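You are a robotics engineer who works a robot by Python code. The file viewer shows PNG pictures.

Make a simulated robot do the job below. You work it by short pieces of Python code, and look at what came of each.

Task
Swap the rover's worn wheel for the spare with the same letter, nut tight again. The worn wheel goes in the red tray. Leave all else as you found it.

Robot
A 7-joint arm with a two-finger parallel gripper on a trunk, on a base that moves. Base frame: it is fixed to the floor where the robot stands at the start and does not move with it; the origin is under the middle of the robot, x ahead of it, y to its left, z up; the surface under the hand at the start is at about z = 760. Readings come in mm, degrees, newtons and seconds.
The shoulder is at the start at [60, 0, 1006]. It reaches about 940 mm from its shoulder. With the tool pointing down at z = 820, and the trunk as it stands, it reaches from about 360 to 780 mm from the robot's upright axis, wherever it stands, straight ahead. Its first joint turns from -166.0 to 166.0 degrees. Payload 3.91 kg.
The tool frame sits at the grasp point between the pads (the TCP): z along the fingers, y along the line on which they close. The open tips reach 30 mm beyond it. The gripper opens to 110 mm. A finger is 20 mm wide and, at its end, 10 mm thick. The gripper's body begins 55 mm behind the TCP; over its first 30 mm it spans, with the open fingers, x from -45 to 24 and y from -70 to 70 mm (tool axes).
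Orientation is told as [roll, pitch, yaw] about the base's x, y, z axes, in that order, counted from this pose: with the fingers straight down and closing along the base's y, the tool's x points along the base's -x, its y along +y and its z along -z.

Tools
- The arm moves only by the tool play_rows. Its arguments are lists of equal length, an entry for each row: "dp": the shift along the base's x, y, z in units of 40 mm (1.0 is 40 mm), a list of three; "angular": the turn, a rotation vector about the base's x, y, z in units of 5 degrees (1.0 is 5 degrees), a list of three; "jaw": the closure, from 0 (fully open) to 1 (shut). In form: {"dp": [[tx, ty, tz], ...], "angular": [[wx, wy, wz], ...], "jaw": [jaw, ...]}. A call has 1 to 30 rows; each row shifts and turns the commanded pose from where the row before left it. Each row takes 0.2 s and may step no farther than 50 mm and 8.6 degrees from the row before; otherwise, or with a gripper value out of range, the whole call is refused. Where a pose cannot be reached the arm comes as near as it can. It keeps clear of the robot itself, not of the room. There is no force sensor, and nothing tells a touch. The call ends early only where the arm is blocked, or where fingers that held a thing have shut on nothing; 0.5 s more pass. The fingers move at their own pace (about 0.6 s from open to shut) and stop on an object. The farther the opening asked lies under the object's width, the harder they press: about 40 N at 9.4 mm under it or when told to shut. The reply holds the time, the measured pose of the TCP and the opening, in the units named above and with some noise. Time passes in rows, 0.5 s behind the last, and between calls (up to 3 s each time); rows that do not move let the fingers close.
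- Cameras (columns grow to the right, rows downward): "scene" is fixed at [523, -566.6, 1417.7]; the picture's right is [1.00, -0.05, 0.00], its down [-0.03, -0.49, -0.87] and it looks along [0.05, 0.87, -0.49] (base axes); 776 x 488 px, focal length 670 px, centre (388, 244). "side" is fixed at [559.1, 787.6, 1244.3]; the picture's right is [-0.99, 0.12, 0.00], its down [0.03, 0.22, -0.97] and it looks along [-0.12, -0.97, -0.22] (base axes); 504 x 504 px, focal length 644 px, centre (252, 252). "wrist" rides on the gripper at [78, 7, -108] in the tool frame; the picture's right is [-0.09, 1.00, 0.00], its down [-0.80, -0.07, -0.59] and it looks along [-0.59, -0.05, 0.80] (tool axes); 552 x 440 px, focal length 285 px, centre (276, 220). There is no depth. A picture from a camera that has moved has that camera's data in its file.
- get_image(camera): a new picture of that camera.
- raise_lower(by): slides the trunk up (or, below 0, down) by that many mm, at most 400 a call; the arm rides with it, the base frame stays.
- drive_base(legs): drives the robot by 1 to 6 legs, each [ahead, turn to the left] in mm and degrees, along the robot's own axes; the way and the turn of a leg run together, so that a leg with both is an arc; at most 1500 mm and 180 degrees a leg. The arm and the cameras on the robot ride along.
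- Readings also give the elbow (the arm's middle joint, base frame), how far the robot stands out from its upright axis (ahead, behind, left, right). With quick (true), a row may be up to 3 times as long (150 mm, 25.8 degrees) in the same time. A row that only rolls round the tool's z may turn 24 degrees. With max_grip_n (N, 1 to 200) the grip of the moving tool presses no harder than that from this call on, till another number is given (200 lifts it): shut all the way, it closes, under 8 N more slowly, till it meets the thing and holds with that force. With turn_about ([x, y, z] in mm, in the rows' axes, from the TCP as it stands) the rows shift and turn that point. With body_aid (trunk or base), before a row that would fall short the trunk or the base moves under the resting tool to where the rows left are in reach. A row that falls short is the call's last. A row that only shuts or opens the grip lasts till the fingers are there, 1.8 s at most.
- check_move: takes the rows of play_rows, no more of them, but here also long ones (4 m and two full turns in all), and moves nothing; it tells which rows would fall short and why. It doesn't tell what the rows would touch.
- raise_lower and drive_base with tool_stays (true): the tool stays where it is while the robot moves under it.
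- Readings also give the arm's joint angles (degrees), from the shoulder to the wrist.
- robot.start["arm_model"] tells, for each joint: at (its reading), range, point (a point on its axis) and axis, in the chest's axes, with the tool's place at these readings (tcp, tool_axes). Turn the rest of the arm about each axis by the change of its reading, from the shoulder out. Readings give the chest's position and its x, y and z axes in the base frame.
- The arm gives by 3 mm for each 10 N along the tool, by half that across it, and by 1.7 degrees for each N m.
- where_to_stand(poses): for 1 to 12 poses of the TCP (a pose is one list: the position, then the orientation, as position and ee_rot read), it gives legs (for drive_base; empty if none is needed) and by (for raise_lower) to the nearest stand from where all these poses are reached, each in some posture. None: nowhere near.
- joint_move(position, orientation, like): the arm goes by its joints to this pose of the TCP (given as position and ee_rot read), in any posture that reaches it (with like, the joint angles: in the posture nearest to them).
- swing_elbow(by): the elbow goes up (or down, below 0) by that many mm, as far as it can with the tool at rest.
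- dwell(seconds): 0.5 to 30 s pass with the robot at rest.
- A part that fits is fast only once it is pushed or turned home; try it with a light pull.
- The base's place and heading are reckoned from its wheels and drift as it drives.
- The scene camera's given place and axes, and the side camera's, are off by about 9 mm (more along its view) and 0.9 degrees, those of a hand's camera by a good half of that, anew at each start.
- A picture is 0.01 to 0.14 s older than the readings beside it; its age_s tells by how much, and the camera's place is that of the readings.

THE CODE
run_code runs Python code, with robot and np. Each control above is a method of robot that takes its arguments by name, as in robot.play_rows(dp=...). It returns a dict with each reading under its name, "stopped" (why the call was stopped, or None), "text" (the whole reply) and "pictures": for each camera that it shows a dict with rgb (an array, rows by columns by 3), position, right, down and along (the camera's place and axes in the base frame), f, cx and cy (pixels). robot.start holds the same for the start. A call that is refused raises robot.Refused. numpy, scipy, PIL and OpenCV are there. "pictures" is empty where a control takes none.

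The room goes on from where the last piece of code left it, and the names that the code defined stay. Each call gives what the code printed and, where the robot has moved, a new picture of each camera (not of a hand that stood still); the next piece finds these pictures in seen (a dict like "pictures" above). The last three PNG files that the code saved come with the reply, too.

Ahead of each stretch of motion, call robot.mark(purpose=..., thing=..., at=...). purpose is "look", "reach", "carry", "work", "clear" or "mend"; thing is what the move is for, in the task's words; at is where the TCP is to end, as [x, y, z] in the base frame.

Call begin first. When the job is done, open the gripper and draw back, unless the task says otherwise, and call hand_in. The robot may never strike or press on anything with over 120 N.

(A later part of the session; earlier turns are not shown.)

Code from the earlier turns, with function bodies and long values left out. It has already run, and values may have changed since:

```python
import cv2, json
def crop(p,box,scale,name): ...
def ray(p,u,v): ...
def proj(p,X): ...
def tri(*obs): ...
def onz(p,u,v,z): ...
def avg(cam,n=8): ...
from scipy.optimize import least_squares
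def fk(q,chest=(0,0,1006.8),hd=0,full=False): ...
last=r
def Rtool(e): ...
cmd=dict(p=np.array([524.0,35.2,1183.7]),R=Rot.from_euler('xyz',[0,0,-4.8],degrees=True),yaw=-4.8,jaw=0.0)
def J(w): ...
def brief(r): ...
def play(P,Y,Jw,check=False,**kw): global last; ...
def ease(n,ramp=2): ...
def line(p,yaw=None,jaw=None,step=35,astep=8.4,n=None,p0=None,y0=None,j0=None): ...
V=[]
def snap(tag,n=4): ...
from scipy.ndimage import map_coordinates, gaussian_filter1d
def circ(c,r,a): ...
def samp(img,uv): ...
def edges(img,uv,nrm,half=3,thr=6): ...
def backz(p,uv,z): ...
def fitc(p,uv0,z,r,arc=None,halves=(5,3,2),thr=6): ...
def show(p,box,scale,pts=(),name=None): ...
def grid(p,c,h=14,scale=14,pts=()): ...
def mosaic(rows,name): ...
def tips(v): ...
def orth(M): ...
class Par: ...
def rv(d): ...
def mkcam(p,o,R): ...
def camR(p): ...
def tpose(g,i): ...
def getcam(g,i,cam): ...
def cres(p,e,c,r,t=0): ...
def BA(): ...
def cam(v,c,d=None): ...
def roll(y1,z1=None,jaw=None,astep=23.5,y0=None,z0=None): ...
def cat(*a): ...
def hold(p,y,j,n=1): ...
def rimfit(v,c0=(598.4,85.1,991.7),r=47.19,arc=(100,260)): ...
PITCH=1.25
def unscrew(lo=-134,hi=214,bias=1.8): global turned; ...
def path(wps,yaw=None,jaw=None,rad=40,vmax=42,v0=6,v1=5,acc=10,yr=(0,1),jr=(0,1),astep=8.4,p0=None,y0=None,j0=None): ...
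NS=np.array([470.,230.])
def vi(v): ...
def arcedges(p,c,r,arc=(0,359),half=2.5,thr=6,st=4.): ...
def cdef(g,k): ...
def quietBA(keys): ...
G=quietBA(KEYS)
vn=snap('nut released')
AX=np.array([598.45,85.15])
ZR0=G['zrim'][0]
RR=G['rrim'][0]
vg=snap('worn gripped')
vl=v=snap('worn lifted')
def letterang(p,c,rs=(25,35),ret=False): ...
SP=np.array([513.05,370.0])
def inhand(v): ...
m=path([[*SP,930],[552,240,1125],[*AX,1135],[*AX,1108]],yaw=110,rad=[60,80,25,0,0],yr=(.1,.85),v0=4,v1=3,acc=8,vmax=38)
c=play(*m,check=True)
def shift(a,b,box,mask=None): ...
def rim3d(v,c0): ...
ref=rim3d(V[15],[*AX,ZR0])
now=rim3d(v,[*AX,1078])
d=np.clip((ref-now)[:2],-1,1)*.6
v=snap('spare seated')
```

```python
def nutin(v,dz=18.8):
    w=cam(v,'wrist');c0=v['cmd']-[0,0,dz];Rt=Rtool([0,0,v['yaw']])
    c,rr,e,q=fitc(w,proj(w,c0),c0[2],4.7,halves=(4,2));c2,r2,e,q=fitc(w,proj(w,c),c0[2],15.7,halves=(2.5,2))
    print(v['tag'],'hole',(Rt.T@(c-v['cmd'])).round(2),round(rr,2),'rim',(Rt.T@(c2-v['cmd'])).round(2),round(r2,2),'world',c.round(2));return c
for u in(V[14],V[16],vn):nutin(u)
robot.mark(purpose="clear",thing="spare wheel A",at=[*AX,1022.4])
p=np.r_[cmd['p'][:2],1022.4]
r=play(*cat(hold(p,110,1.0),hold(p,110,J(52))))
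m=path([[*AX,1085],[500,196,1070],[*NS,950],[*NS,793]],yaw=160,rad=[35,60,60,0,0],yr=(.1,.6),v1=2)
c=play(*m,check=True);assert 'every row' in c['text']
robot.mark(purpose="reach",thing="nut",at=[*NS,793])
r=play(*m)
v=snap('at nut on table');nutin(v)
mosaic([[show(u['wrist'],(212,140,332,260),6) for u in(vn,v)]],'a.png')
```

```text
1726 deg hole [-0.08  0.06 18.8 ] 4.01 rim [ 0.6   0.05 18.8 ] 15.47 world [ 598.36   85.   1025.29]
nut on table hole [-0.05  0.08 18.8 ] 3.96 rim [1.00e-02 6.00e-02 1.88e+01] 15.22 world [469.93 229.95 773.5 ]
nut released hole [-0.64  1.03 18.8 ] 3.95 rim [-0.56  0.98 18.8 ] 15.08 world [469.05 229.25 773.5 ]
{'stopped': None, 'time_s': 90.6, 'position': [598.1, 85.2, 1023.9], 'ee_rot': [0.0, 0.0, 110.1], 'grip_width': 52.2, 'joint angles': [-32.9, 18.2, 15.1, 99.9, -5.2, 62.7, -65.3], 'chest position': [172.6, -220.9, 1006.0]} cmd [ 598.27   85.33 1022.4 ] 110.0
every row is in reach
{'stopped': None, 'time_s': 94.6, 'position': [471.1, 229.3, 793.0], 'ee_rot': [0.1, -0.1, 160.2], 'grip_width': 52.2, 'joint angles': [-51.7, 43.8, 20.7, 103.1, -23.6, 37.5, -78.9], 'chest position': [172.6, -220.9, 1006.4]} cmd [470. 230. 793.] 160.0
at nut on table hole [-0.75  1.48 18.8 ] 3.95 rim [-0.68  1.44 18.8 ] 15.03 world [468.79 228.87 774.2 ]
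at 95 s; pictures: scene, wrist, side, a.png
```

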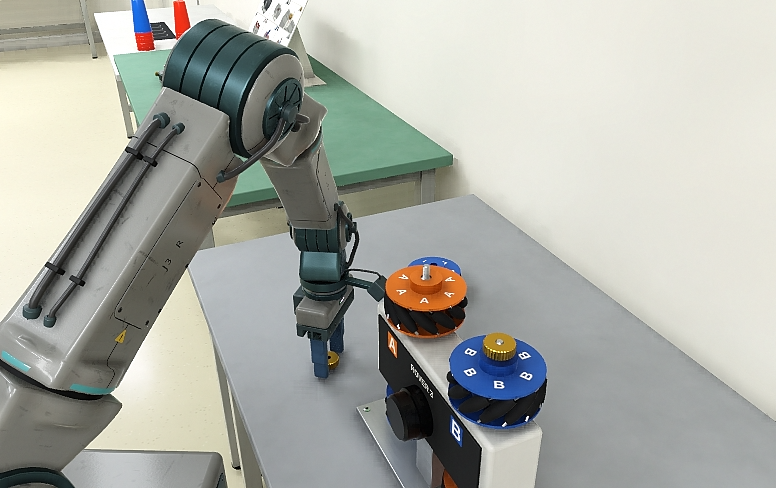

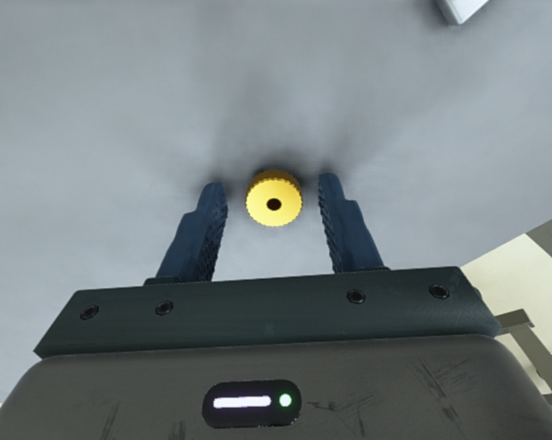

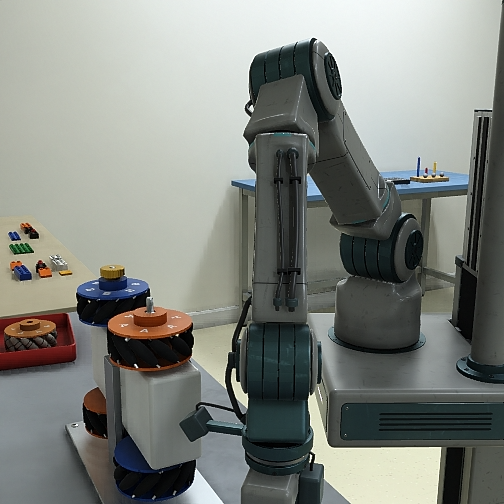

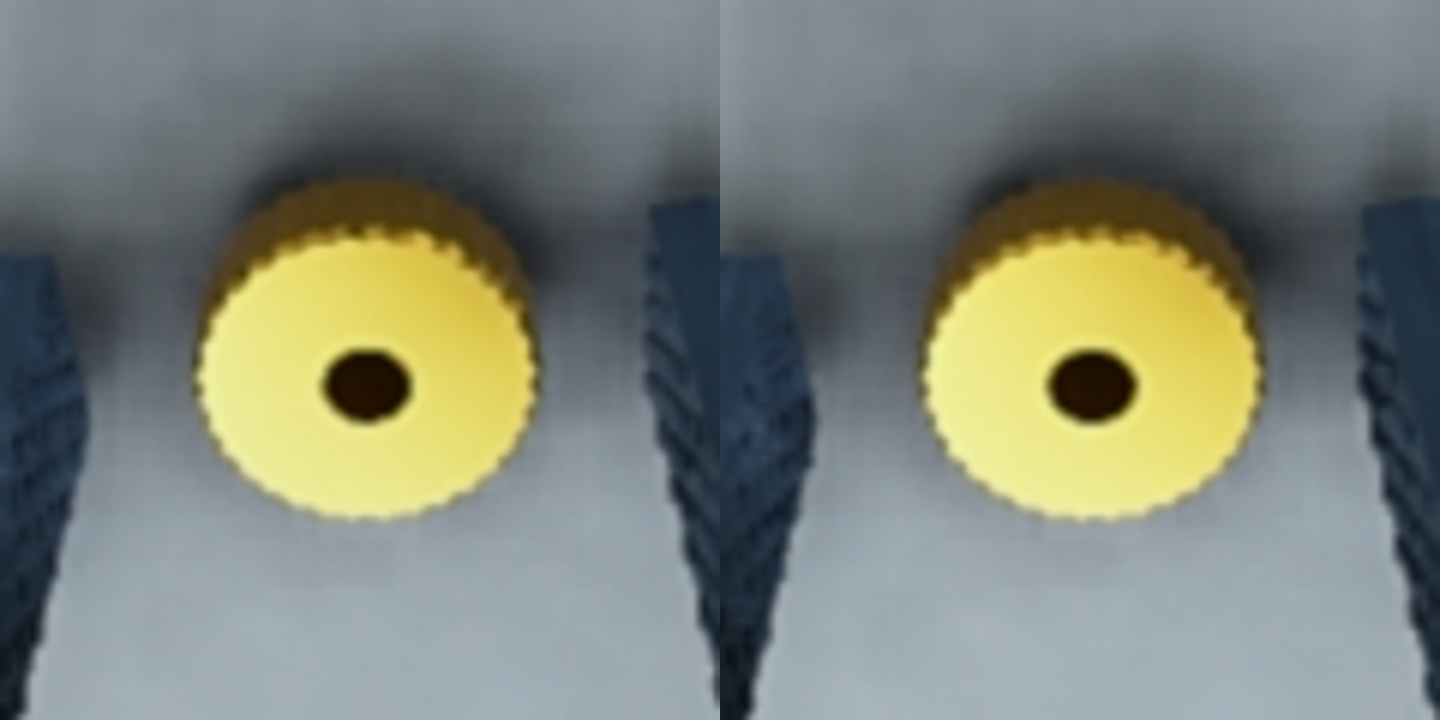

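```python
p=np.array([468.9,228.9,793.])
robot.mark(purpose="reach",thing="nut",at=p.tolist())
r=play(*cat(hold(p,160,J(42)),hold(p,160,1.0)))
v=snap('nut regripped');nutin(v)
assert 28<r['grip_width']<33
m=path([[*p[:2],950],[503,192,1075],[*AX,1092],[*AX,1059]],yaw=214,rad=[60,60,26,0,0],yr=(.1,.85),v0=5,v1=2,acc=9)
print(np.c_[m].round(0).tolist())
c=play(*m,check=True);assert 'every row' in c['text']
robot.mark(purpose="carry",thing="nut",at=[*AX,1042])
r=play(*m)
v=snap('nut over stud');nutin(v);print('wheel seen from hand',rimfit(v,(*AX,ZR0),RR),'when unscrewed',rimfit(V[14],(*AX,ZR0),RR),V[14]['cmd'])
mosaic([[show(u['side'],(108,255,193,340),6),show(u['scene'],(384,220,469,305),6),show(u['wrist'],(186,75,356,245),3)] for u in(V[14],v)],'a.png')
```

```text
{'stopped': None, 'time_s': 95.6, 'position': [468.8, 228.4, 794.3], 'ee_rot': [0.2, 0.0, 160.2], 'grip_width': 30.1, 'joint angles': [-51.8, 43.7, 20.7, 103.3, -23.7, 37.4, -78.7], 'chest position': [172.6, -220.8, 1006.4]} cmd [468.9 228.9 793. ] 160.0
nut regripped hole [-0.49  0.12 18.8 ] 3.93 rim [-0.43  0.11 18.8 ] 15.12 world [468.4  228.96 774.2 ]
[[469.0, 229.0, 800.0, 160.0, 1.0], [469.0, 229.0, 813.0, 160.0, 1.0], [469.0, 229.0, 830.0, 160.0, 1.0], [469.0, 229.0, 852.0, 162.0, 1.0], [469.0, 229.0, 879.0, 167.0, 1.0], [469.0, 228.0, 911.0, 172.0, 1.0], [473.0, 225.0, 947.0, 178.0, 1.0], [479.0, 218.0, 986.0, 184.0, 1.0], [489.0, 207.0, 1024.0, 191.0, 1.0], [504.0, 190.0, 1057.0, 197.0, 1.0], [526.0, 166.0, 1076.0, 203.0, 1.0], [548.0, 142.0, 1083.0, 209.0, 1.0], [567.0, 121.0, 1086.0, 214.0, 1.0], [583.0, 103.0, 1089.0, 214.0, 1.0], [594.0, 90.0, 1084.0, 214.0, 1.0], [598.0, 85.0, 1072.0, 214.0, 1.0], [598.0, 85.0, 1063.0, 214.0, 1.0], [598.0, 85.0, 1059.0, 214.0, 1.0]]
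every row is in reach
{'stopped': None, 'time_s': 99.7, 'position': [597.8, 85.8, 1059.7], 'ee_rot': [-0.2, -0.1, -145.7], 'grip_width': 30.1, 'joint angles': [-14.2, 19.4, 39.0, 96.0, -12.7, 69.4, -162.9], 'chest position': [172.5, -220.9, 1006.4]} cmd [ 598.45   85.15 1059.  ] 214.0
nut over stud hole [-0.46  0.12 18.8 ] 4.05 rim [ 0.04  0.2  18.8 ] 15.57 world [ 598.14   84.79 1040.2 ]
wheel seen from hand (array([599.15,  86.02, 991.56]), np.float64(0.46)) when unscrewed (array([598.75,  85.14, 990.28]), np.float64(0.32)) [ 598.4          85.1        1044.09305556]
at 100 s; pictures: scene, wrist, side, a.png
```

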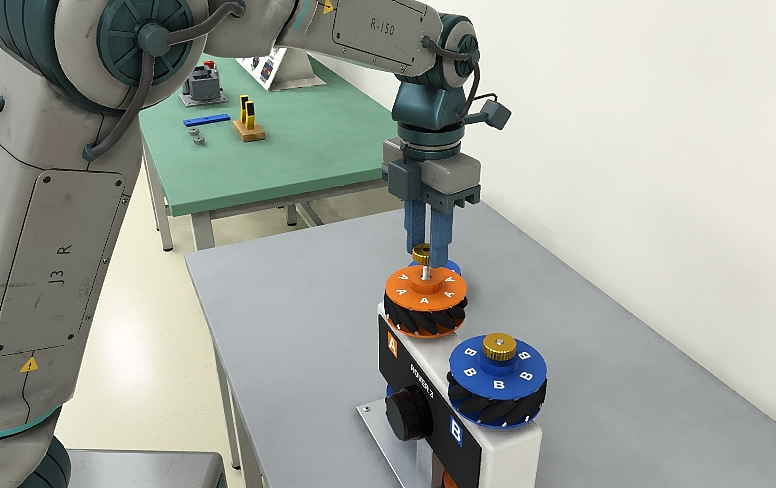

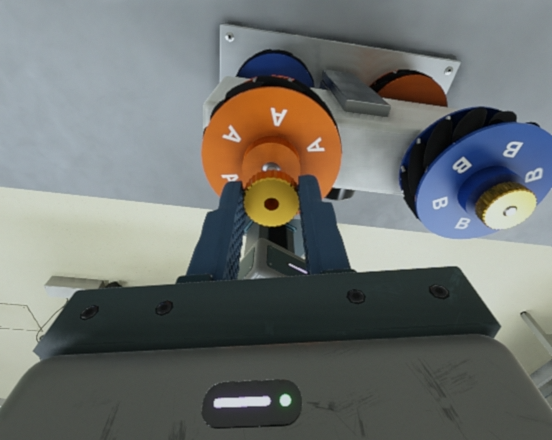

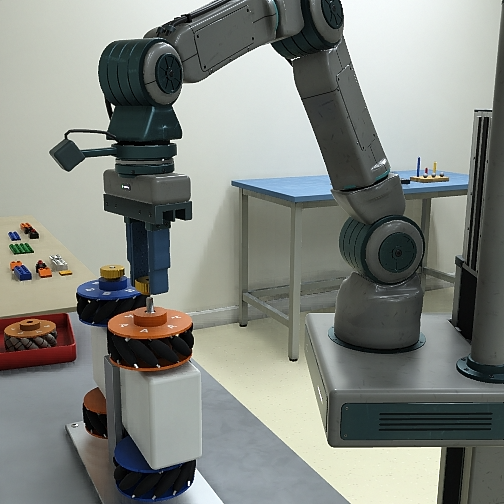

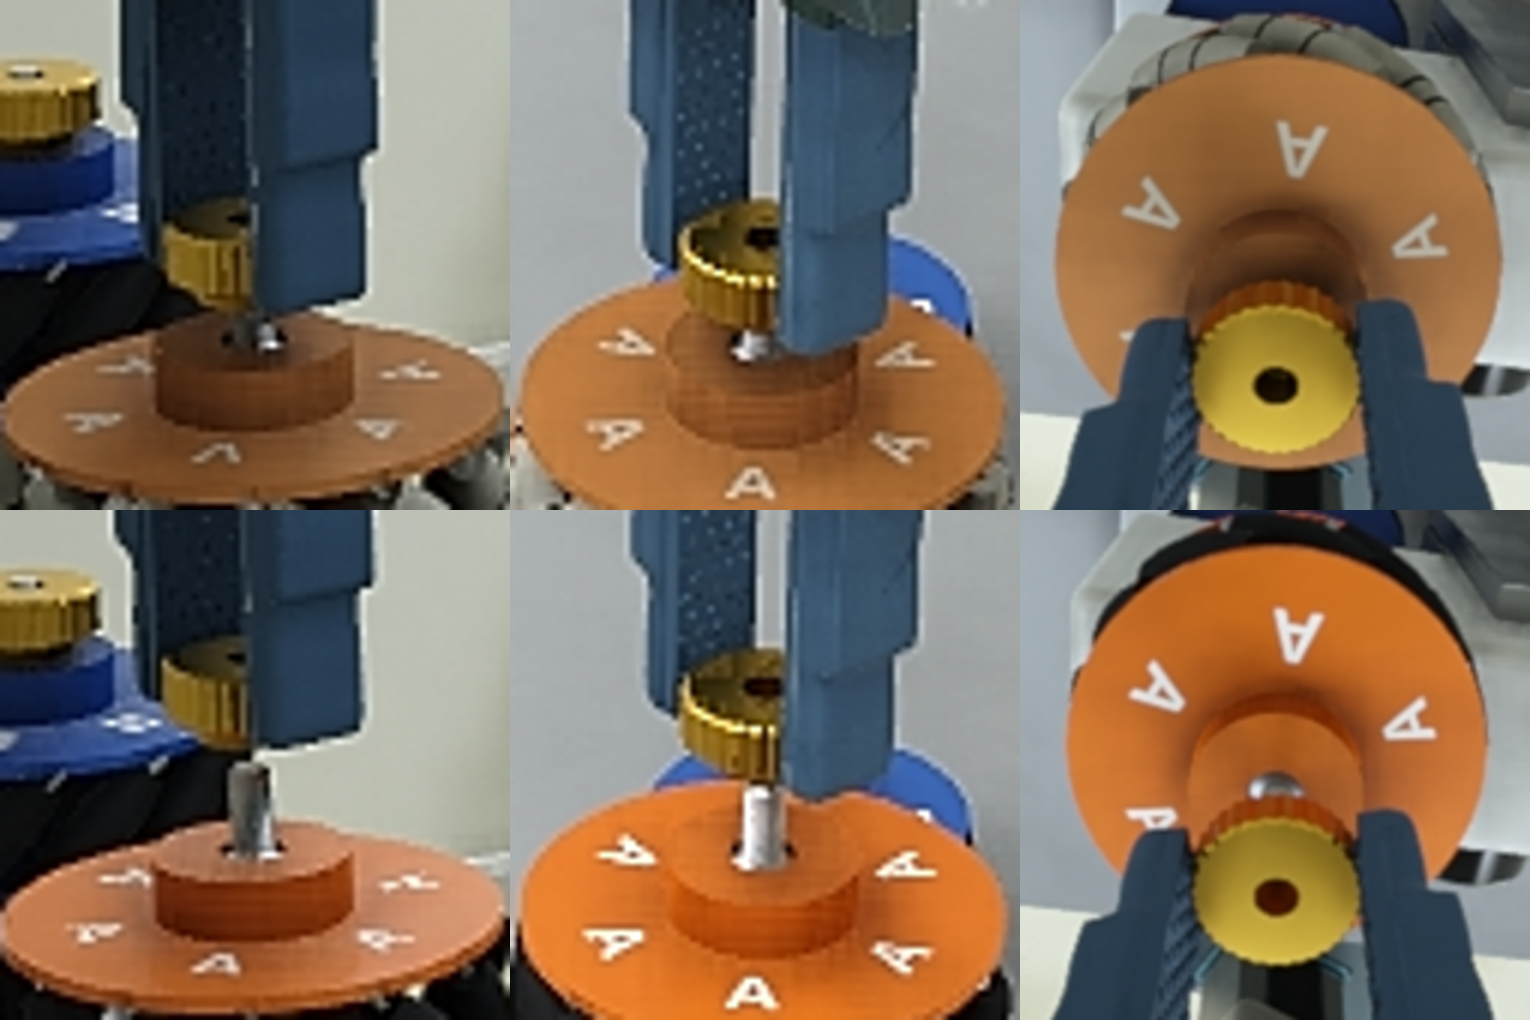

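```python
def shift2(a,b,box,init):
    f=lambda p:cv2.GaussianBlur((p['rgb'][...,0].astype(np.float32)-p['rgb'][...,2]),(0,0),.7)
    A=f(a)[box[1]:box[3],box[0]:box[2]];W=np.array([[1,0,box[0]+init[0]],[0,1,box[1]+init[1]]],np.float32)
    cc,W=cv2.findTransformECC(A,f(b),W,cv2.MOTION_TRANSLATION,(3,200,1e-6),None,1);return (W[:,2]-box[:2]),round(cc,3)
s1=shift2(V[14]['side'],v['side'],(130,280,172,303),(0,-12));s2=shift2(V[14]['scene'],v['scene'],(408,245,445,268),(0,-11));print(s1,s2)
X0=np.r_[AX,1026.];ps=[cam(v,'side'),cam(v,'scene')]
s=least_squares(lambda d:np.r_[proj(ps[0],X0+d)-proj(ps[0],X0)-s1[0],proj(ps[1],X0+d)-proj(ps[1],X0)-s2[0]],[0,0,14]);print(s.x,s.fun)
def rimfit2(v,z0=ZR0,t=2.0):
    w=cam(v,'wrist');c=np.r_[AX,z0]
    for h in(4,2):
        e=arcedges(w,c,RR,(0,359),h,st=2);Rt=Rtool([0,0,v['yaw']])
        e=e[~((e[:,1]>172)&(e[:,0]>213)&(e[:,0]<328))&(e[:,1]<196)]
        s=least_squares(lambda x:cres(w,e,x,RR,t),c,loss='cauchy',f_scale=.3);c=s.x
    return c.round(2),s.fun.std().round(2)
print(rimfit2(V[14]),rimfit2(v))
```

```text
(array([ -0.32403564, -12.40002441]), 0.965) (array([  0.4324646 , -10.29052734]), 0.987)
[ 8.78532798e-03 -1.19530704e+00  1.42803848e+01] [-0.01743457 -0.00308964 -0.01755049  0.00356343]
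(array([598.67,  85.16, 989.19]), np.float64(0.47)) (array([598.9 ,  85.87, 989.8 ]), np.float64(0.42))
at 100 s; pictures: none, as the robot has not moved
```

```python
q=AX+[.25,.95]
robot.mark(purpose="carry",thing="nut",at=[*AX,1042])
r=play(*path([[*q,1055.5],[*(AX+[.2,.6]),1040.2]],v0=2,v1=2,acc=2,vmax=3,rad=1.5))
v=snap('nut on stud');nutin(v)
def handz(v):
    f=rimfit2(v);print(v['tag'],f,'hand z',round(v['cmd'][2]-(f[0][2]-990.3),2))
for u in(V[4],V[13],V[14],v):handz(u)
mosaic([[show(u['side'],(108,255,193,340),6),show(u['scene'],(384,220,469,305),6),show(u['wrist'],(230,160,315,245),6)] for u in(V[12],v)],'a.png')
```

```text
{'stopped': None, 'time_s': 101.3, 'position': [597.7, 86.1, 1042.7], 'ee_rot': [-0.1, -0.1, -145.7], 'grip_width': 29.7, 'joint angles': [-14.6, 20.4, 38.8, 97.6, -13.6, 66.9, -162.0], 'chest position': [172.5, -221.2, 1006.5]} cmd [ 598.65   85.75 1040.2 ] 214.0
nut on stud hole [-0.32  0.16 18.8 ] 4.04 rim [ 0.27  0.12 18.8 ] 15.35 world [ 598.48   85.44 1021.4 ]
nut gripped (array([598.32,  85.09, 990.76]), np.float64(0.33)) hand z 1035.84
regrip 1378 (array([598.46,  84.98, 989.94]), np.float64(0.28)) hand z 1041.44
1726 deg (array([598.67,  85.16, 989.19]), np.float64(0.47)) hand z 1045.2
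nut on stud (array([598.65,  85.79, 988.23]), np.float64(0.42)) hand z 1042.27
at 101 s; pictures: scene, wrist, side, a.png
```

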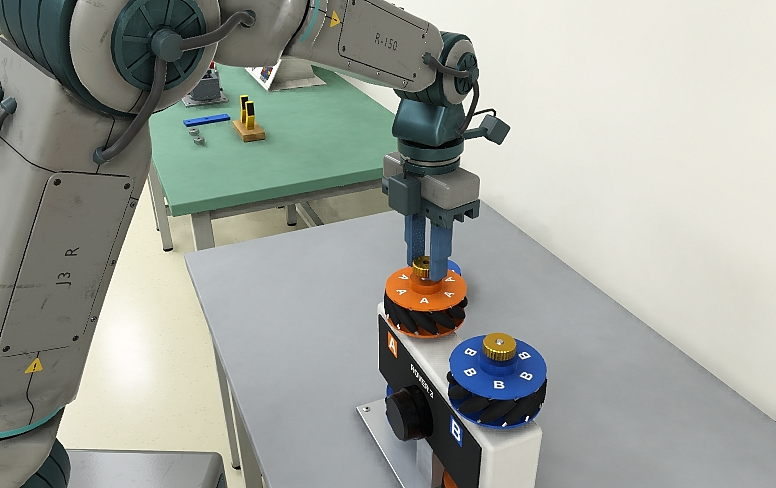

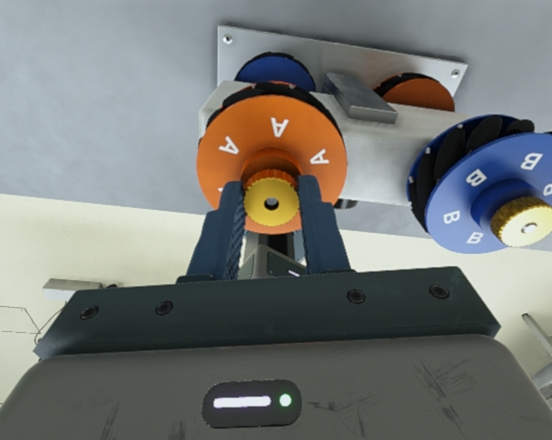

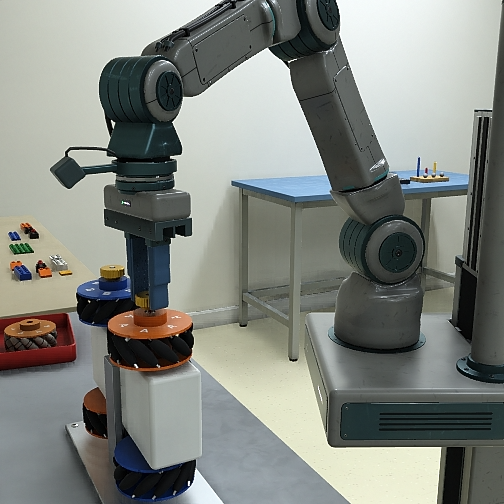

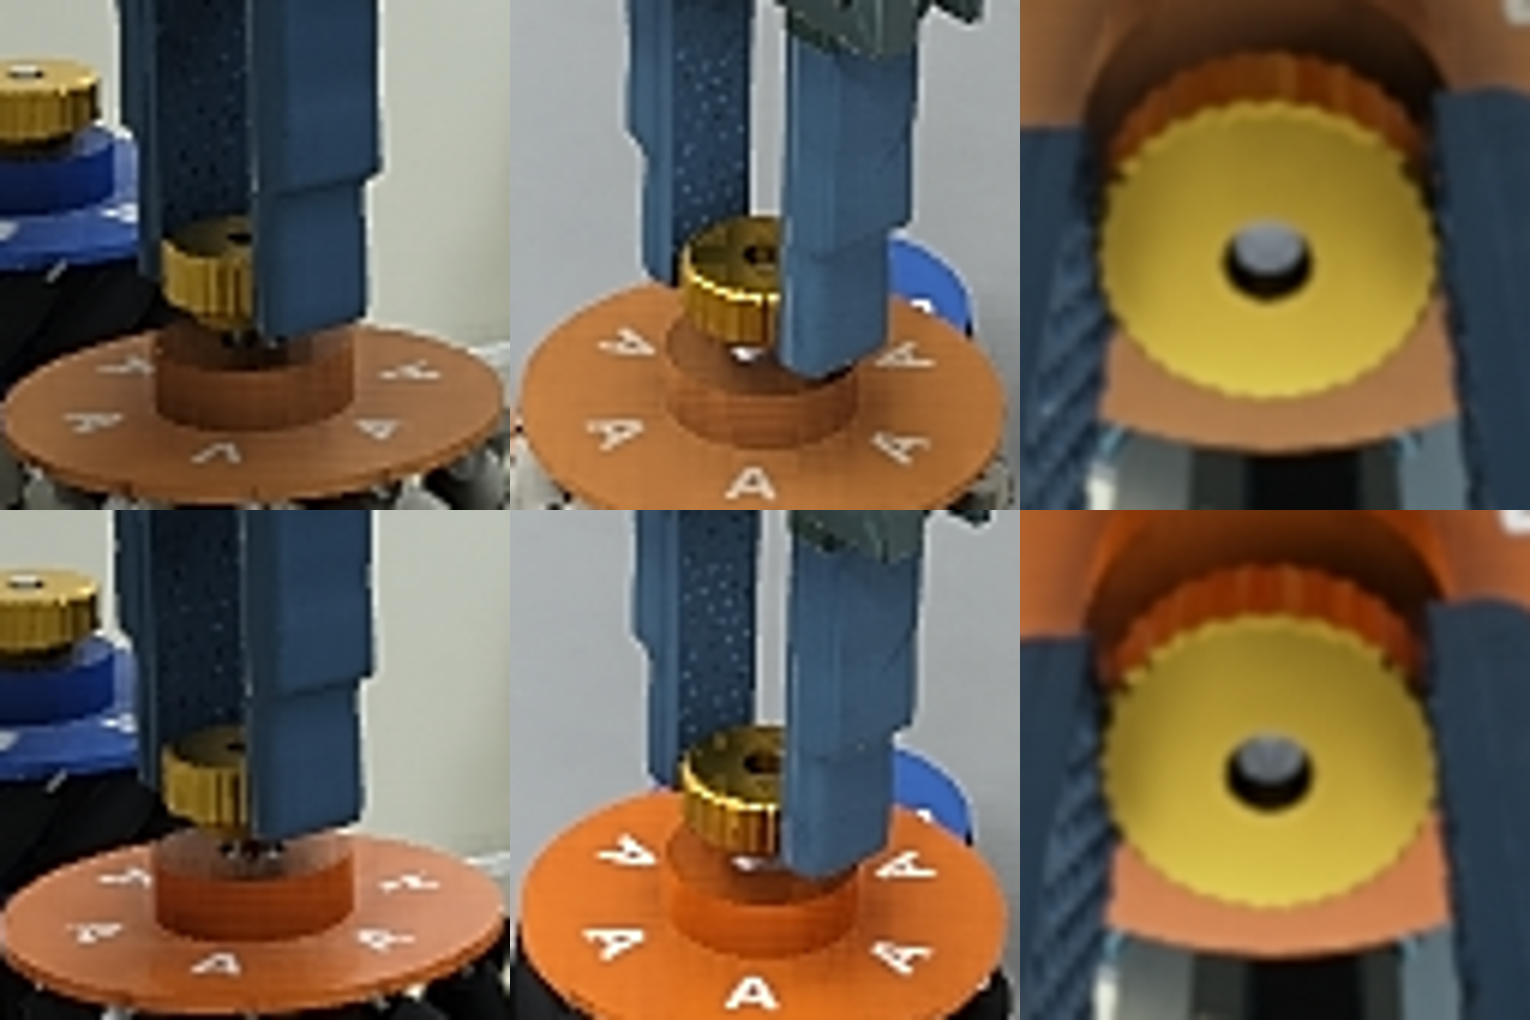

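```python
vs0=v
robot.mark(purpose="work",thing="nut",at=[*AX,1041])
P,Y,Jw=roll(-134,1039.0)
s=(Y-214)/(-348);P[:,:2]=cmd['p'][:2]+np.outer(s,AX-cmd['p'][:2])
r=play(P,Y,Jw)
v=snap('screw 348');nutin(v);handz(vs0);handz(v)
mosaic([[show(u['side'],(108,255,193,340),6),show(u['scene'],(384,220,469,305),6),show(u['wrist'],(230,160,315,245),6)] for u in(V[11],v)],'a.png');print(V[11]['tag'])
```

```text
{'stopped': None, 'time_s': 105.1, 'position': [599.0, 84.6, 1041.7], 'ee_rot': [0.0, 0.0, -134.3], 'grip_width': 29.6, 'joint angles': [-59.3, 17.6, -17.5, 97.8, 5.7, 65.7, 169.6], 'chest position': [172.4, -221.0, 1006.0]} cmd [ 598.45   85.15 1039.  ] -134.0
screw 348 hole [-0.21  0.13 18.8 ] 4.1 rim [ 0.37  0.11 18.8 ] 15.4 world [ 598.4    84.91 1020.2 ]
nut on stud (array([598.65,  85.79, 988.23]), np.float64(0.42)) hand z 1042.27
screw 348 (array([598.46,  85.22, 988.17]), np.float64(0.32)) hand z 1041.13
regrip 1030
at 105 s; pictures: scene, wrist, side, a.png
```

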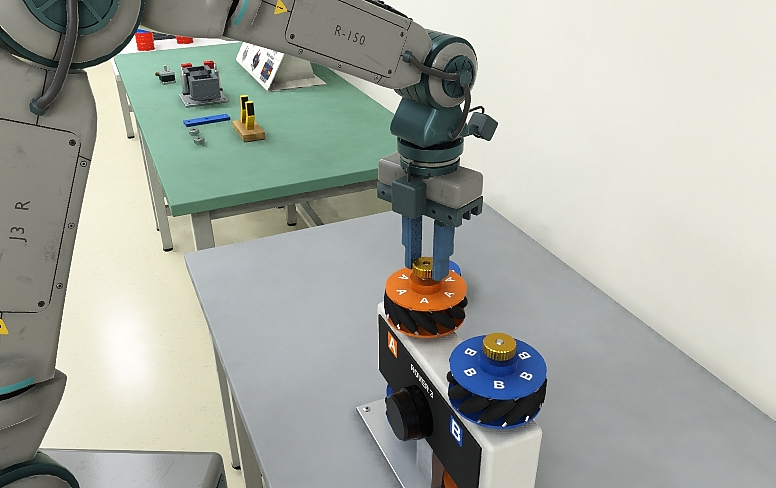

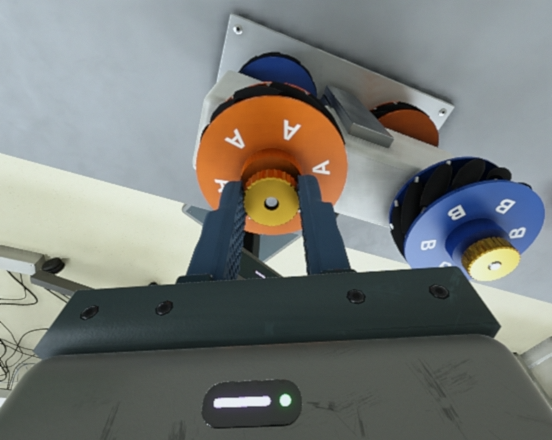

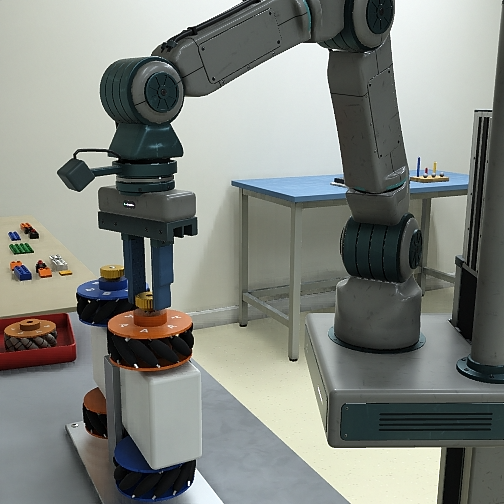

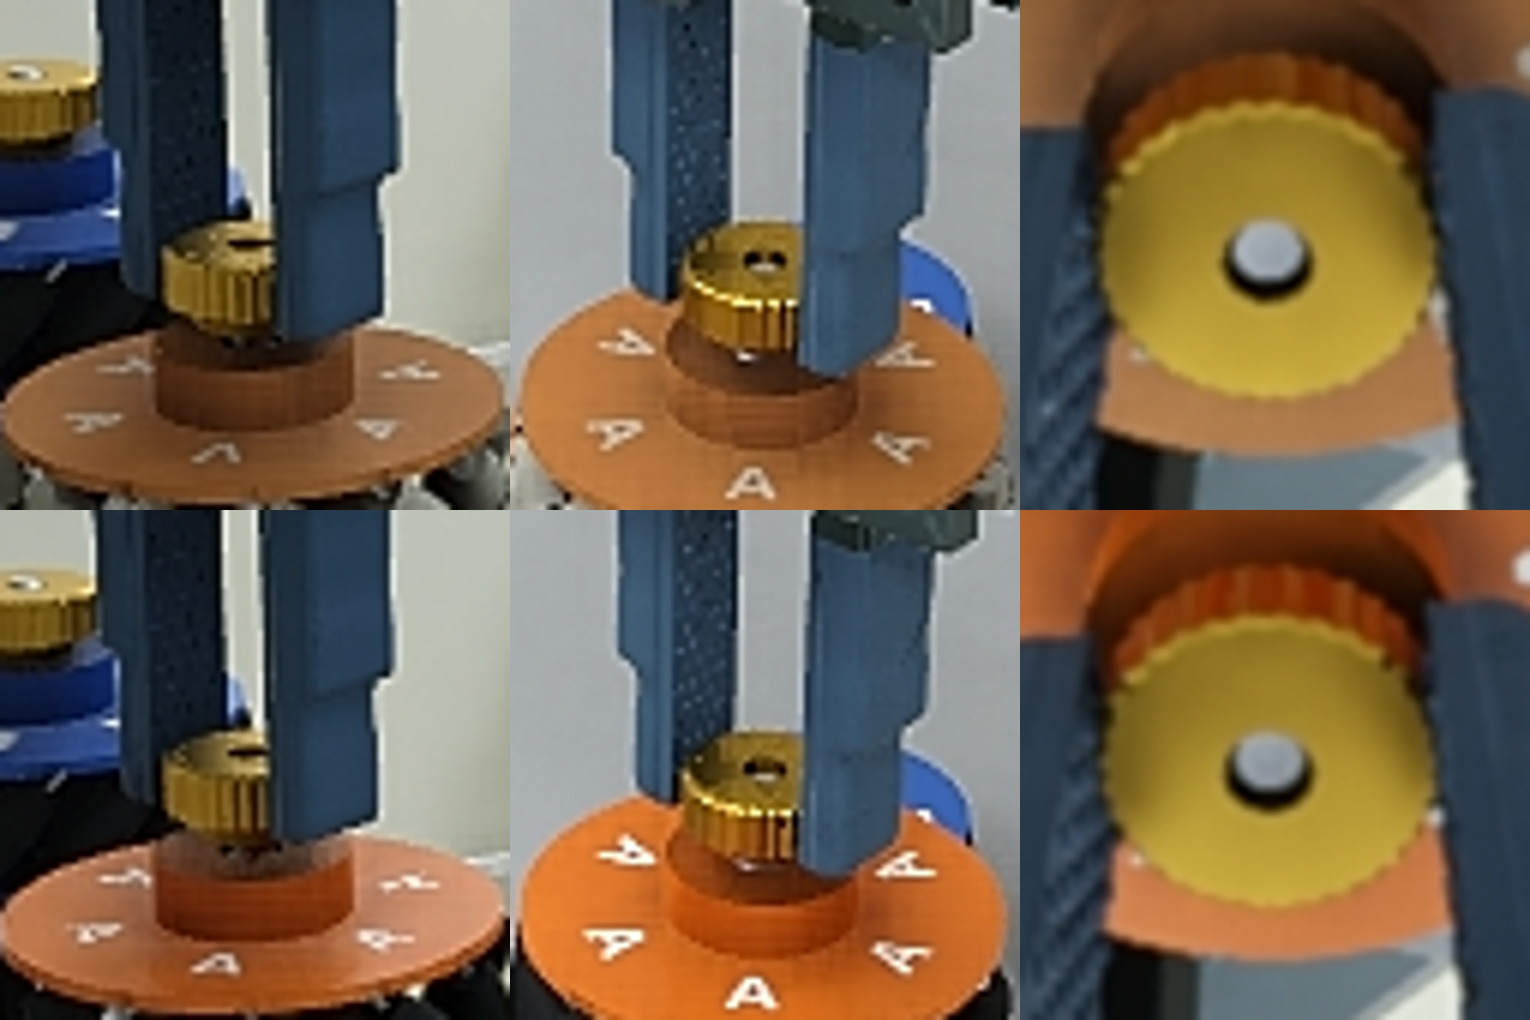

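```python
left=1440-348.
def screw(hi=214,lo=-134,bias=.4):
    global left
    zg=1036.2+PITCH*left/360
    robot.mark(purpose="work",thing="nut",at=[*AX,zg])
    play(*cat(hold(cmd['p'],cmd['yaw'],J(42)),roll(hi,zg,J(42)),hold([*AX,zg],hi,J(42)),hold([*AX,zg],hi,1.0)))
    a=snap('regrip left %d'%left)
    assert not last['stopped'] and 28<last['grip_width']<33
    if lo is None:return a,a
    left-=hi-lo
    play(*roll(lo,1036.2+PITCH*left/360-bias))
    b=snap('left %d'%left)
    for u in(a,b):handz(u)
    assert not last['stopped']
    return a,b
a,b=screw();a2,b2=screw()
mosaic([[show(u['side'],(108,255,193,340),6),show(u['scene'],(384,220,469,305),6),show(u['wrist'],(230,160,315,245),6)] for u in(V[7],b2)],'a.png');print(V[7]['tag'])
```

```text
{'stopped': None, 'time_s': 110.0, 'position': [599.4, 85.6, 1040.7], 'ee_rot': [0.0, 0.1, -145.8], 'grip_width': 30.7, 'joint angles': [-14.3, 20.5, 39.1, 98.0, -13.9, 66.5, -161.7], 'chest position': [172.6, -221.0, 1006.7]} cmd [ 598.45   85.15 1039.99] 214.0
{'stopped': None, 'time_s': 113.8, 'position': [600.0, 85.9, 1040.7], 'ee_rot': [-0.1, 0.2, -133.8], 'grip_width': 30.7, 'joint angles': [-60.1, 17.6, -18.4, 98.2, 6.1, 65.1, 168.8], 'chest position': [172.6, -221.0, 1006.3]} cmd [ 598.45   85.15 1038.38] -134.0
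regrip left 1092 (array([598.22,  85.08, 990.19]), np.float64(0.41)) hand z 1040.1
left 744 (array([598.24,  85.  , 989.62]), np.float64(0.31)) hand z 1039.06
{'stopped': None, 'time_s': 118.8, 'position': [599.9, 85.7, 1040.9], 'ee_rot': [0.2, 0.0, -146.0], 'grip_width': 30.7, 'joint angles': [-15.1, 20.3, 38.2, 98.0, -13.7, 66.4, -161.8], 'chest position': [172.5, -221.0, 1005.9]} cmd [ 598.45   85.15 1038.78] 214.0
{'stopped': None, 'time_s': 122.6, 'position': [597.7, 84.3, 1038.4], 'ee_rot': [0.0, 0.2, -134.1], 'grip_width': 30.7, 'joint angles': [-60.0, 17.6, -18.3, 98.4, 5.9, 64.8, 169.2], 'chest position': [172.6, -221.0, 1006.1]} cmd [ 598.45   85.15 1037.18] -134.0
regrip left 744 (array([598.41,  85.35, 990.07]), np.float64(0.41)) hand z 1039.01
left 396 (array([598.39,  85.25, 989.4 ]), np.float64(0.31)) hand z 1038.07
regrip 334
at 123 s; pictures: scene, wrist, side, a.png
```

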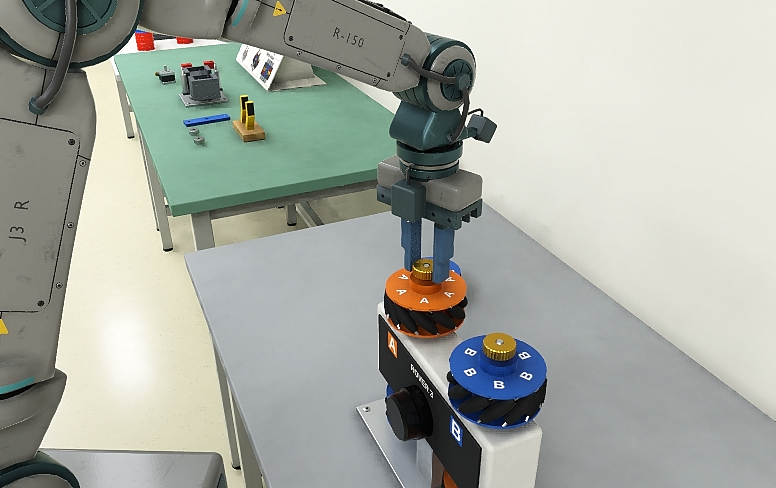

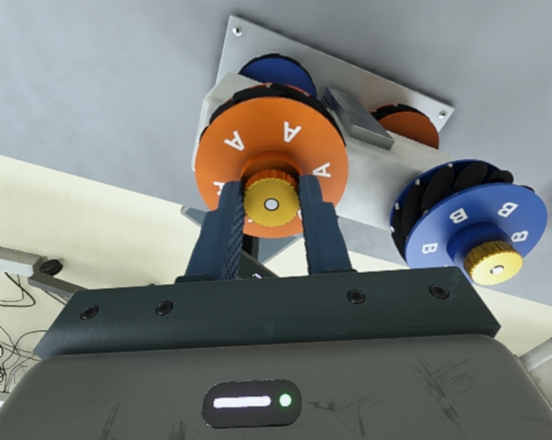

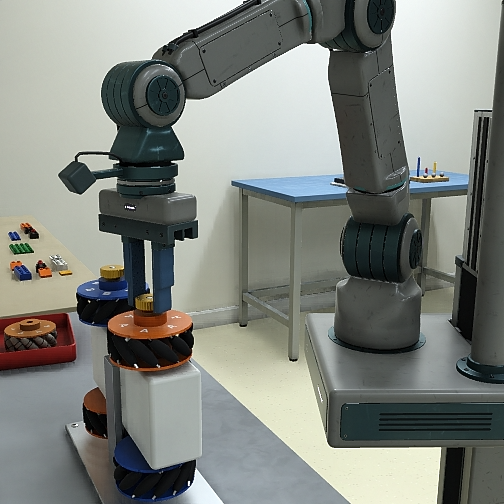

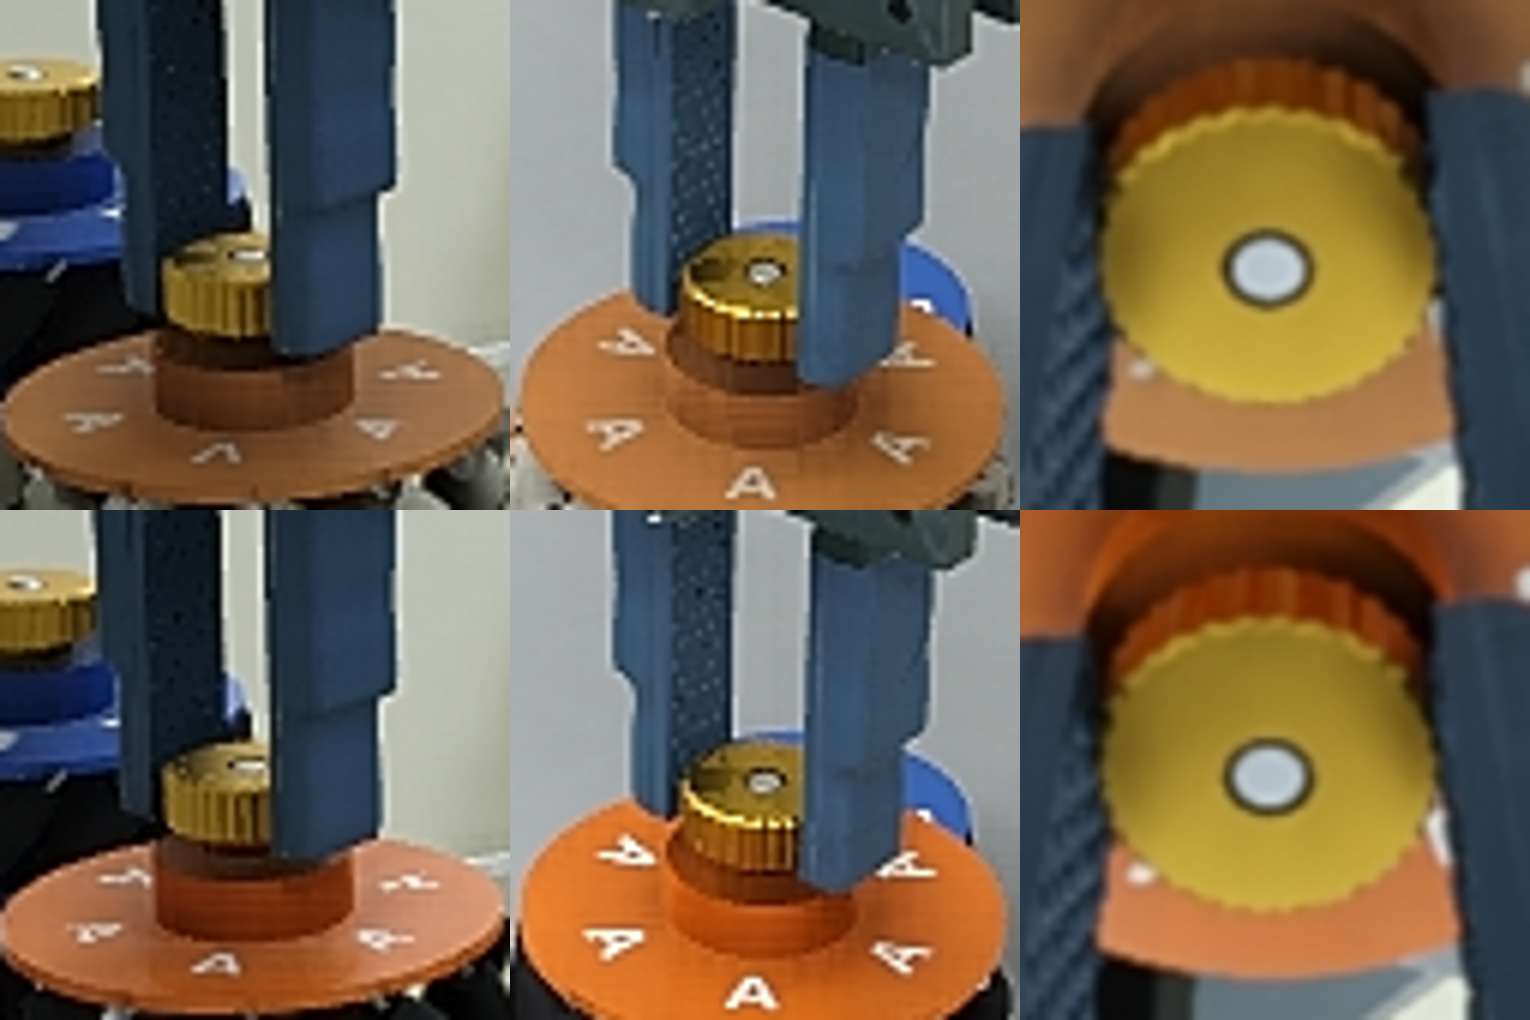

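```python
def studoff(v):
    im=v['wrist']['rgb'].astype(float);yy,xx=np.mgrid[:im.shape[0],:im.shape[1]]+.5
    w=cam(v,'wrist');c0=v['cmd']-[0,0,18.5]
    B=im[...,2];m=np.hypot(xx-271.5,yy-204.5)<8;hi=np.median(B[np.hypot(xx-271.5,yy-204.5)<3])
    wt=np.clip((B/hi-.55)/.3,0,1)*m;cs=np.array([(wt*xx).sum(),(wt*yy).sum()])/wt.sum()
    ch=(im[...,0]-im[...,2]);ring=(np.hypot(xx-271.5,yy-204.5)>10.5)&(np.hypot(xx-271.5,yy-204.5)<13)
    A=np.c_[np.ones(ring.sum()),xx[ring],yy[ring]];k=np.linalg.lstsq(A,ch[ring],rcond=None)[0];bg=k[0]+k[1]*xx+k[2]*yy
    with np.errstate(all='ignore'):wh=np.nan_to_num(np.clip((.8-ch/bg)/.6,0,1))*(np.hypot(xx-271.5,yy-204.5)<10.5)
    chh=np.array([(wh*xx).sum(),(wh*yy).sum()])/wh.sum()
    return (cs-chh).round(2),chh.round(2)
def knurl(v):
    w=cam(v,'wrist');h=studoff(v)[1];c=backz(w,h,v['cmd'][2]-18.5)[0]
    d=c-w['position'];a0=np.arctan2(d[1],d[0]);a=np.radians(np.arange(-50,50,.25))
    s=np.mean([samp(w['rgb'],proj(w,circ(c,r,a0+a)))[:,1] for r in np.arange(15,16.3,.2)],0);s=(s-gaussian_filter1d(s,30))*np.hanning(len(s))
    Ns=np.arange(20,50);F=np.array([(s*np.exp(1j*N*a)).sum() for N in Ns]);return Ns,F
for u in V[4:11]+V[-4:]:
    Ns,F=knurl(u);k=abs(F).argmax();print(u['tag'],studoff(u),Ns[k],round(abs(F[k])),round(np.degrees(np.angle(F[Ns==36][0]))/36,2))
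```

```text
nut gripped (array([0.07, 0.87]), array([271.36, 204.87])) 34 575 1.32
120 deg (array([0.15, 0.1 ]), array([271.46, 204.34])) 33 594 1.3
334 deg (array([0.04, 0.06]), array([271.43, 204.58])) 33 632 1.49
regrip 334 (array([0.1 , 0.03]), array([271.34, 204.9 ])) 33 263 0.86
682 deg (array([ 0.09, -0.67]), array([271.37, 204.46])) 33 417 -0.17
regrip 682 (array([ 0.07, -0.67]), array([271.5 , 205.04])) 33 440 -0.65
1030 deg (array([ 0.06, -1.65]), array([271.46, 204.73])) 33 565 -0.9
regrip left 1092 (array([ 0.02, -1.81]), array([271.57, 204.68])) 33 561 -3.01
left 744 (array([ 0.01, -0.85]), array([271.56, 204.84])) 33 263 -4.04
regrip left 744 (array([ 0.03, -0.78]), array([271.56, 204.28])) 34 591 -2.47
left 396 (array([-0.01, -0.06]), array([271.54, 204.56])) 34 432 -2.6
at 123 s; pictures: none, as the robot has not moved
```

```python
a,b=screw()
for u in(a,b):
    Ns,F=knurl(u);print(u['tag'],studoff(u),round(np.degrees(np.angle(F[Ns==33][0]))/33,2))
mosaic([[show(u['side'],(108,255,193,340),6),show(u['scene'],(384,220,469,305),6),show(u['wrist'],(230,160,315,245),6)] for u in(V[4],b)],'a.png')
```

```text
{'stopped': None, 'time_s': 127.5, 'position': [597.9, 85.2, 1037.5], 'ee_rot': [0.0, 0.1, -145.9], 'grip_width': 29.6, 'joint angles': [-14.7, 20.4, 38.5, 98.4, -13.8, 66.0, -161.8], 'chest position': [172.5, -220.9, 1006.2]} cmd [ 598.45   85.15 1037.58] 214.0
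{'stopped': None, 'time_s': 131.3, 'position': [598.3, 85.9, 1037.1], 'ee_rot': [0.1, -0.1, -134.2], 'grip_width': 29.6, 'joint angles': [-60.2, 17.7, -18.6, 98.5, 6.1, 64.7, 169.2], 'chest position': [172.6, -221.0, 1006.1]} cmd [ 598.45   85.15 1035.97] -134.0
regrip left 396 (array([598.55,  85.35, 990.75]), np.float64(0.39)) hand z 1037.12
left 48 (array([598.48,  85.34, 990.08]), np.float64(0.35)) hand z 1036.19
regrip left 396 (array([ 0.01, -0.04]), array([271.47, 205.15])) -1.37
left 48 (array([0.06, 0.87]), array([271.43, 205.33])) -1.08
at 131 s; pictures: scene, wrist, side, a.png
```

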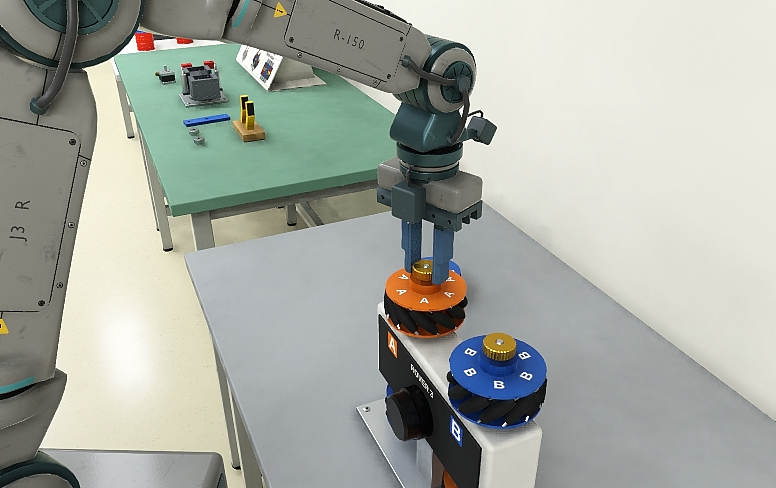

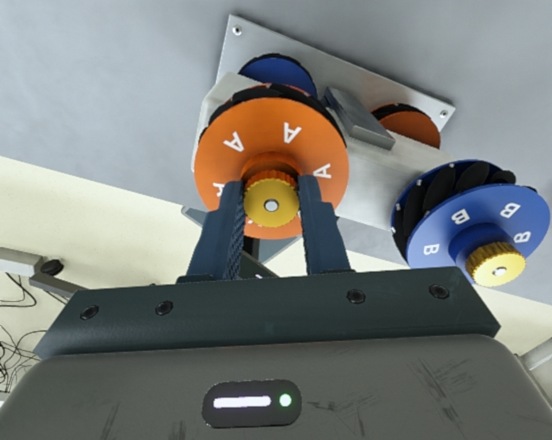

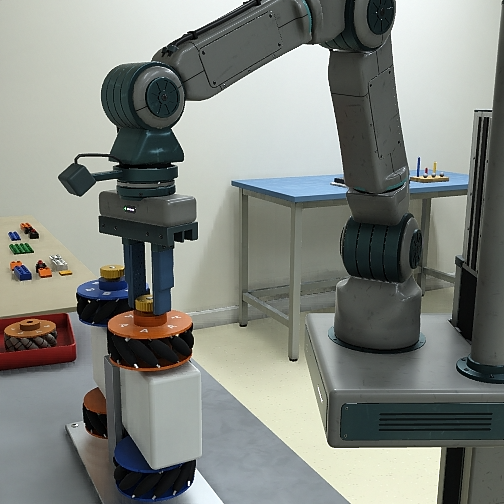

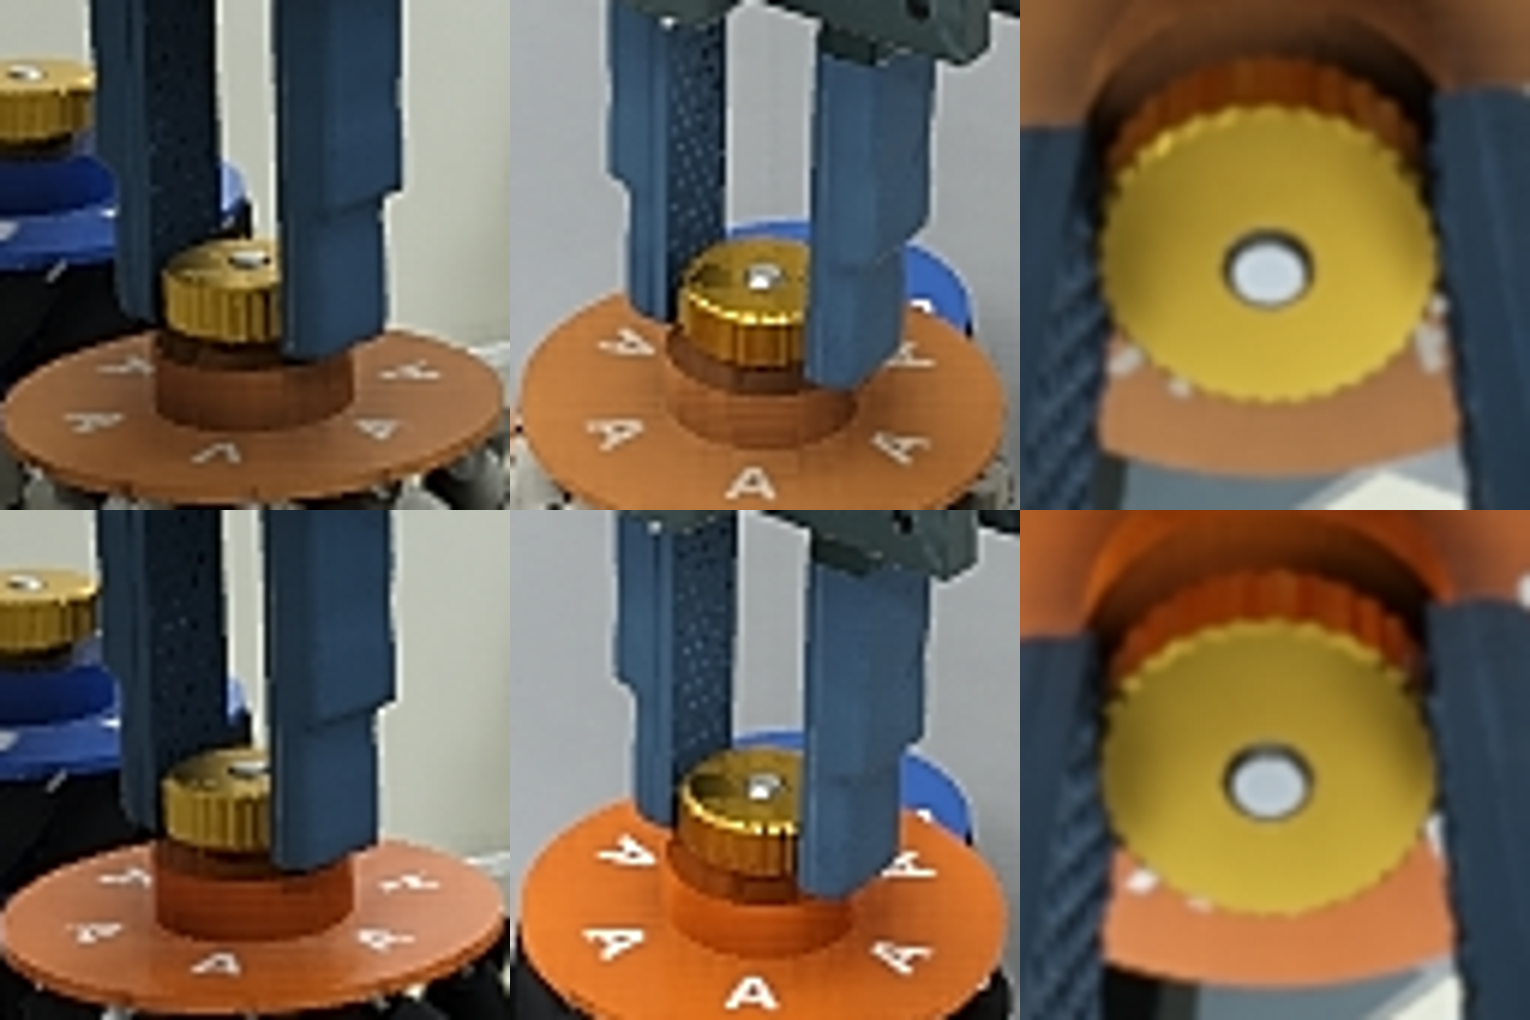

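```python
a,_=screw(hi=-10,lo=None)
Y=cmd['yaw']-np.cumsum([6,12,12,10,8,6,4,3])
r=play([np.r_[AX,1036.2]]*len(Y),Y,[1.0]*len(Y))
b=snap('tight 61')
def state(u):
    Ns,F=knurl(u);w=cam(u,'wrist');f=rimfit2(u)[0]
    print(u['tag'],'cmd yaw',u['yaw'],'read',u['rot'],'w',u['w'],'stud',studoff(u),'knurl',round(np.degrees(np.angle(F[Ns==33][0]))/33,2),'letters(hand)',letterang(w,f)[0],'letters(scene)',letterang(cam(u,'scene'),[*G['A'],ZR0])[0],f)
state(a);state(b)
mosaic([[show(u['side'],(108,255,193,340),6),show(u['scene'],(384,220,469,305),6),show(u['wrist'],(230,160,315,245),6)] for u in(a,b)],'a.png')
```

```text
{'stopped': None, 'time_s': 134.2, 'position': [597.2, 85.5, 1037.5], 'ee_rot': [-0.3, -0.3, -9.9], 'grip_width': 31.0, 'joint angles': [-43.9, 17.1, 1.8, 98.3, -1.0, 64.7, 51.1], 'chest position': [172.5, -221.1, 1006.0]} cmd [ 598.45   85.15 1036.37] -10.0
{'stopped': None, 'time_s': 136.1, 'position': [597.0, 85.7, 1037.3], 'ee_rot': [-0.2, -0.2, -70.4], 'grip_width': 29.9, 'joint angles': [-50.8, 17.3, -7.0, 98.1, 2.2, 65.0, 108.8], 'chest position': [172.2, -221.2, 1006.0]} cmd [ 598.45   85.15 1036.2 ] -71.0
regrip left 48 cmd yaw -10.0 read [-0.3 -0.3 -9.9] w 31.0 stud (array([ 0.26, -0.03]), array([271.34, 203.45])) knurl 0.07 letters(hand) 20.5 letters(scene) 20.8 [598.14  85.77 989.78]
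tight 61 cmd yaw -71.0 read [ -0.2  -0.2 -70.4] w 29.9 stud (array([-0.07,  0.6 ]), array([271.24, 204.19])) knurl 2.81 letters(hand) 20.0 letters(scene) 21.5 [598.71  85.67 989.92]
at 136 s; pictures: scene, wrist, side, a.png
```

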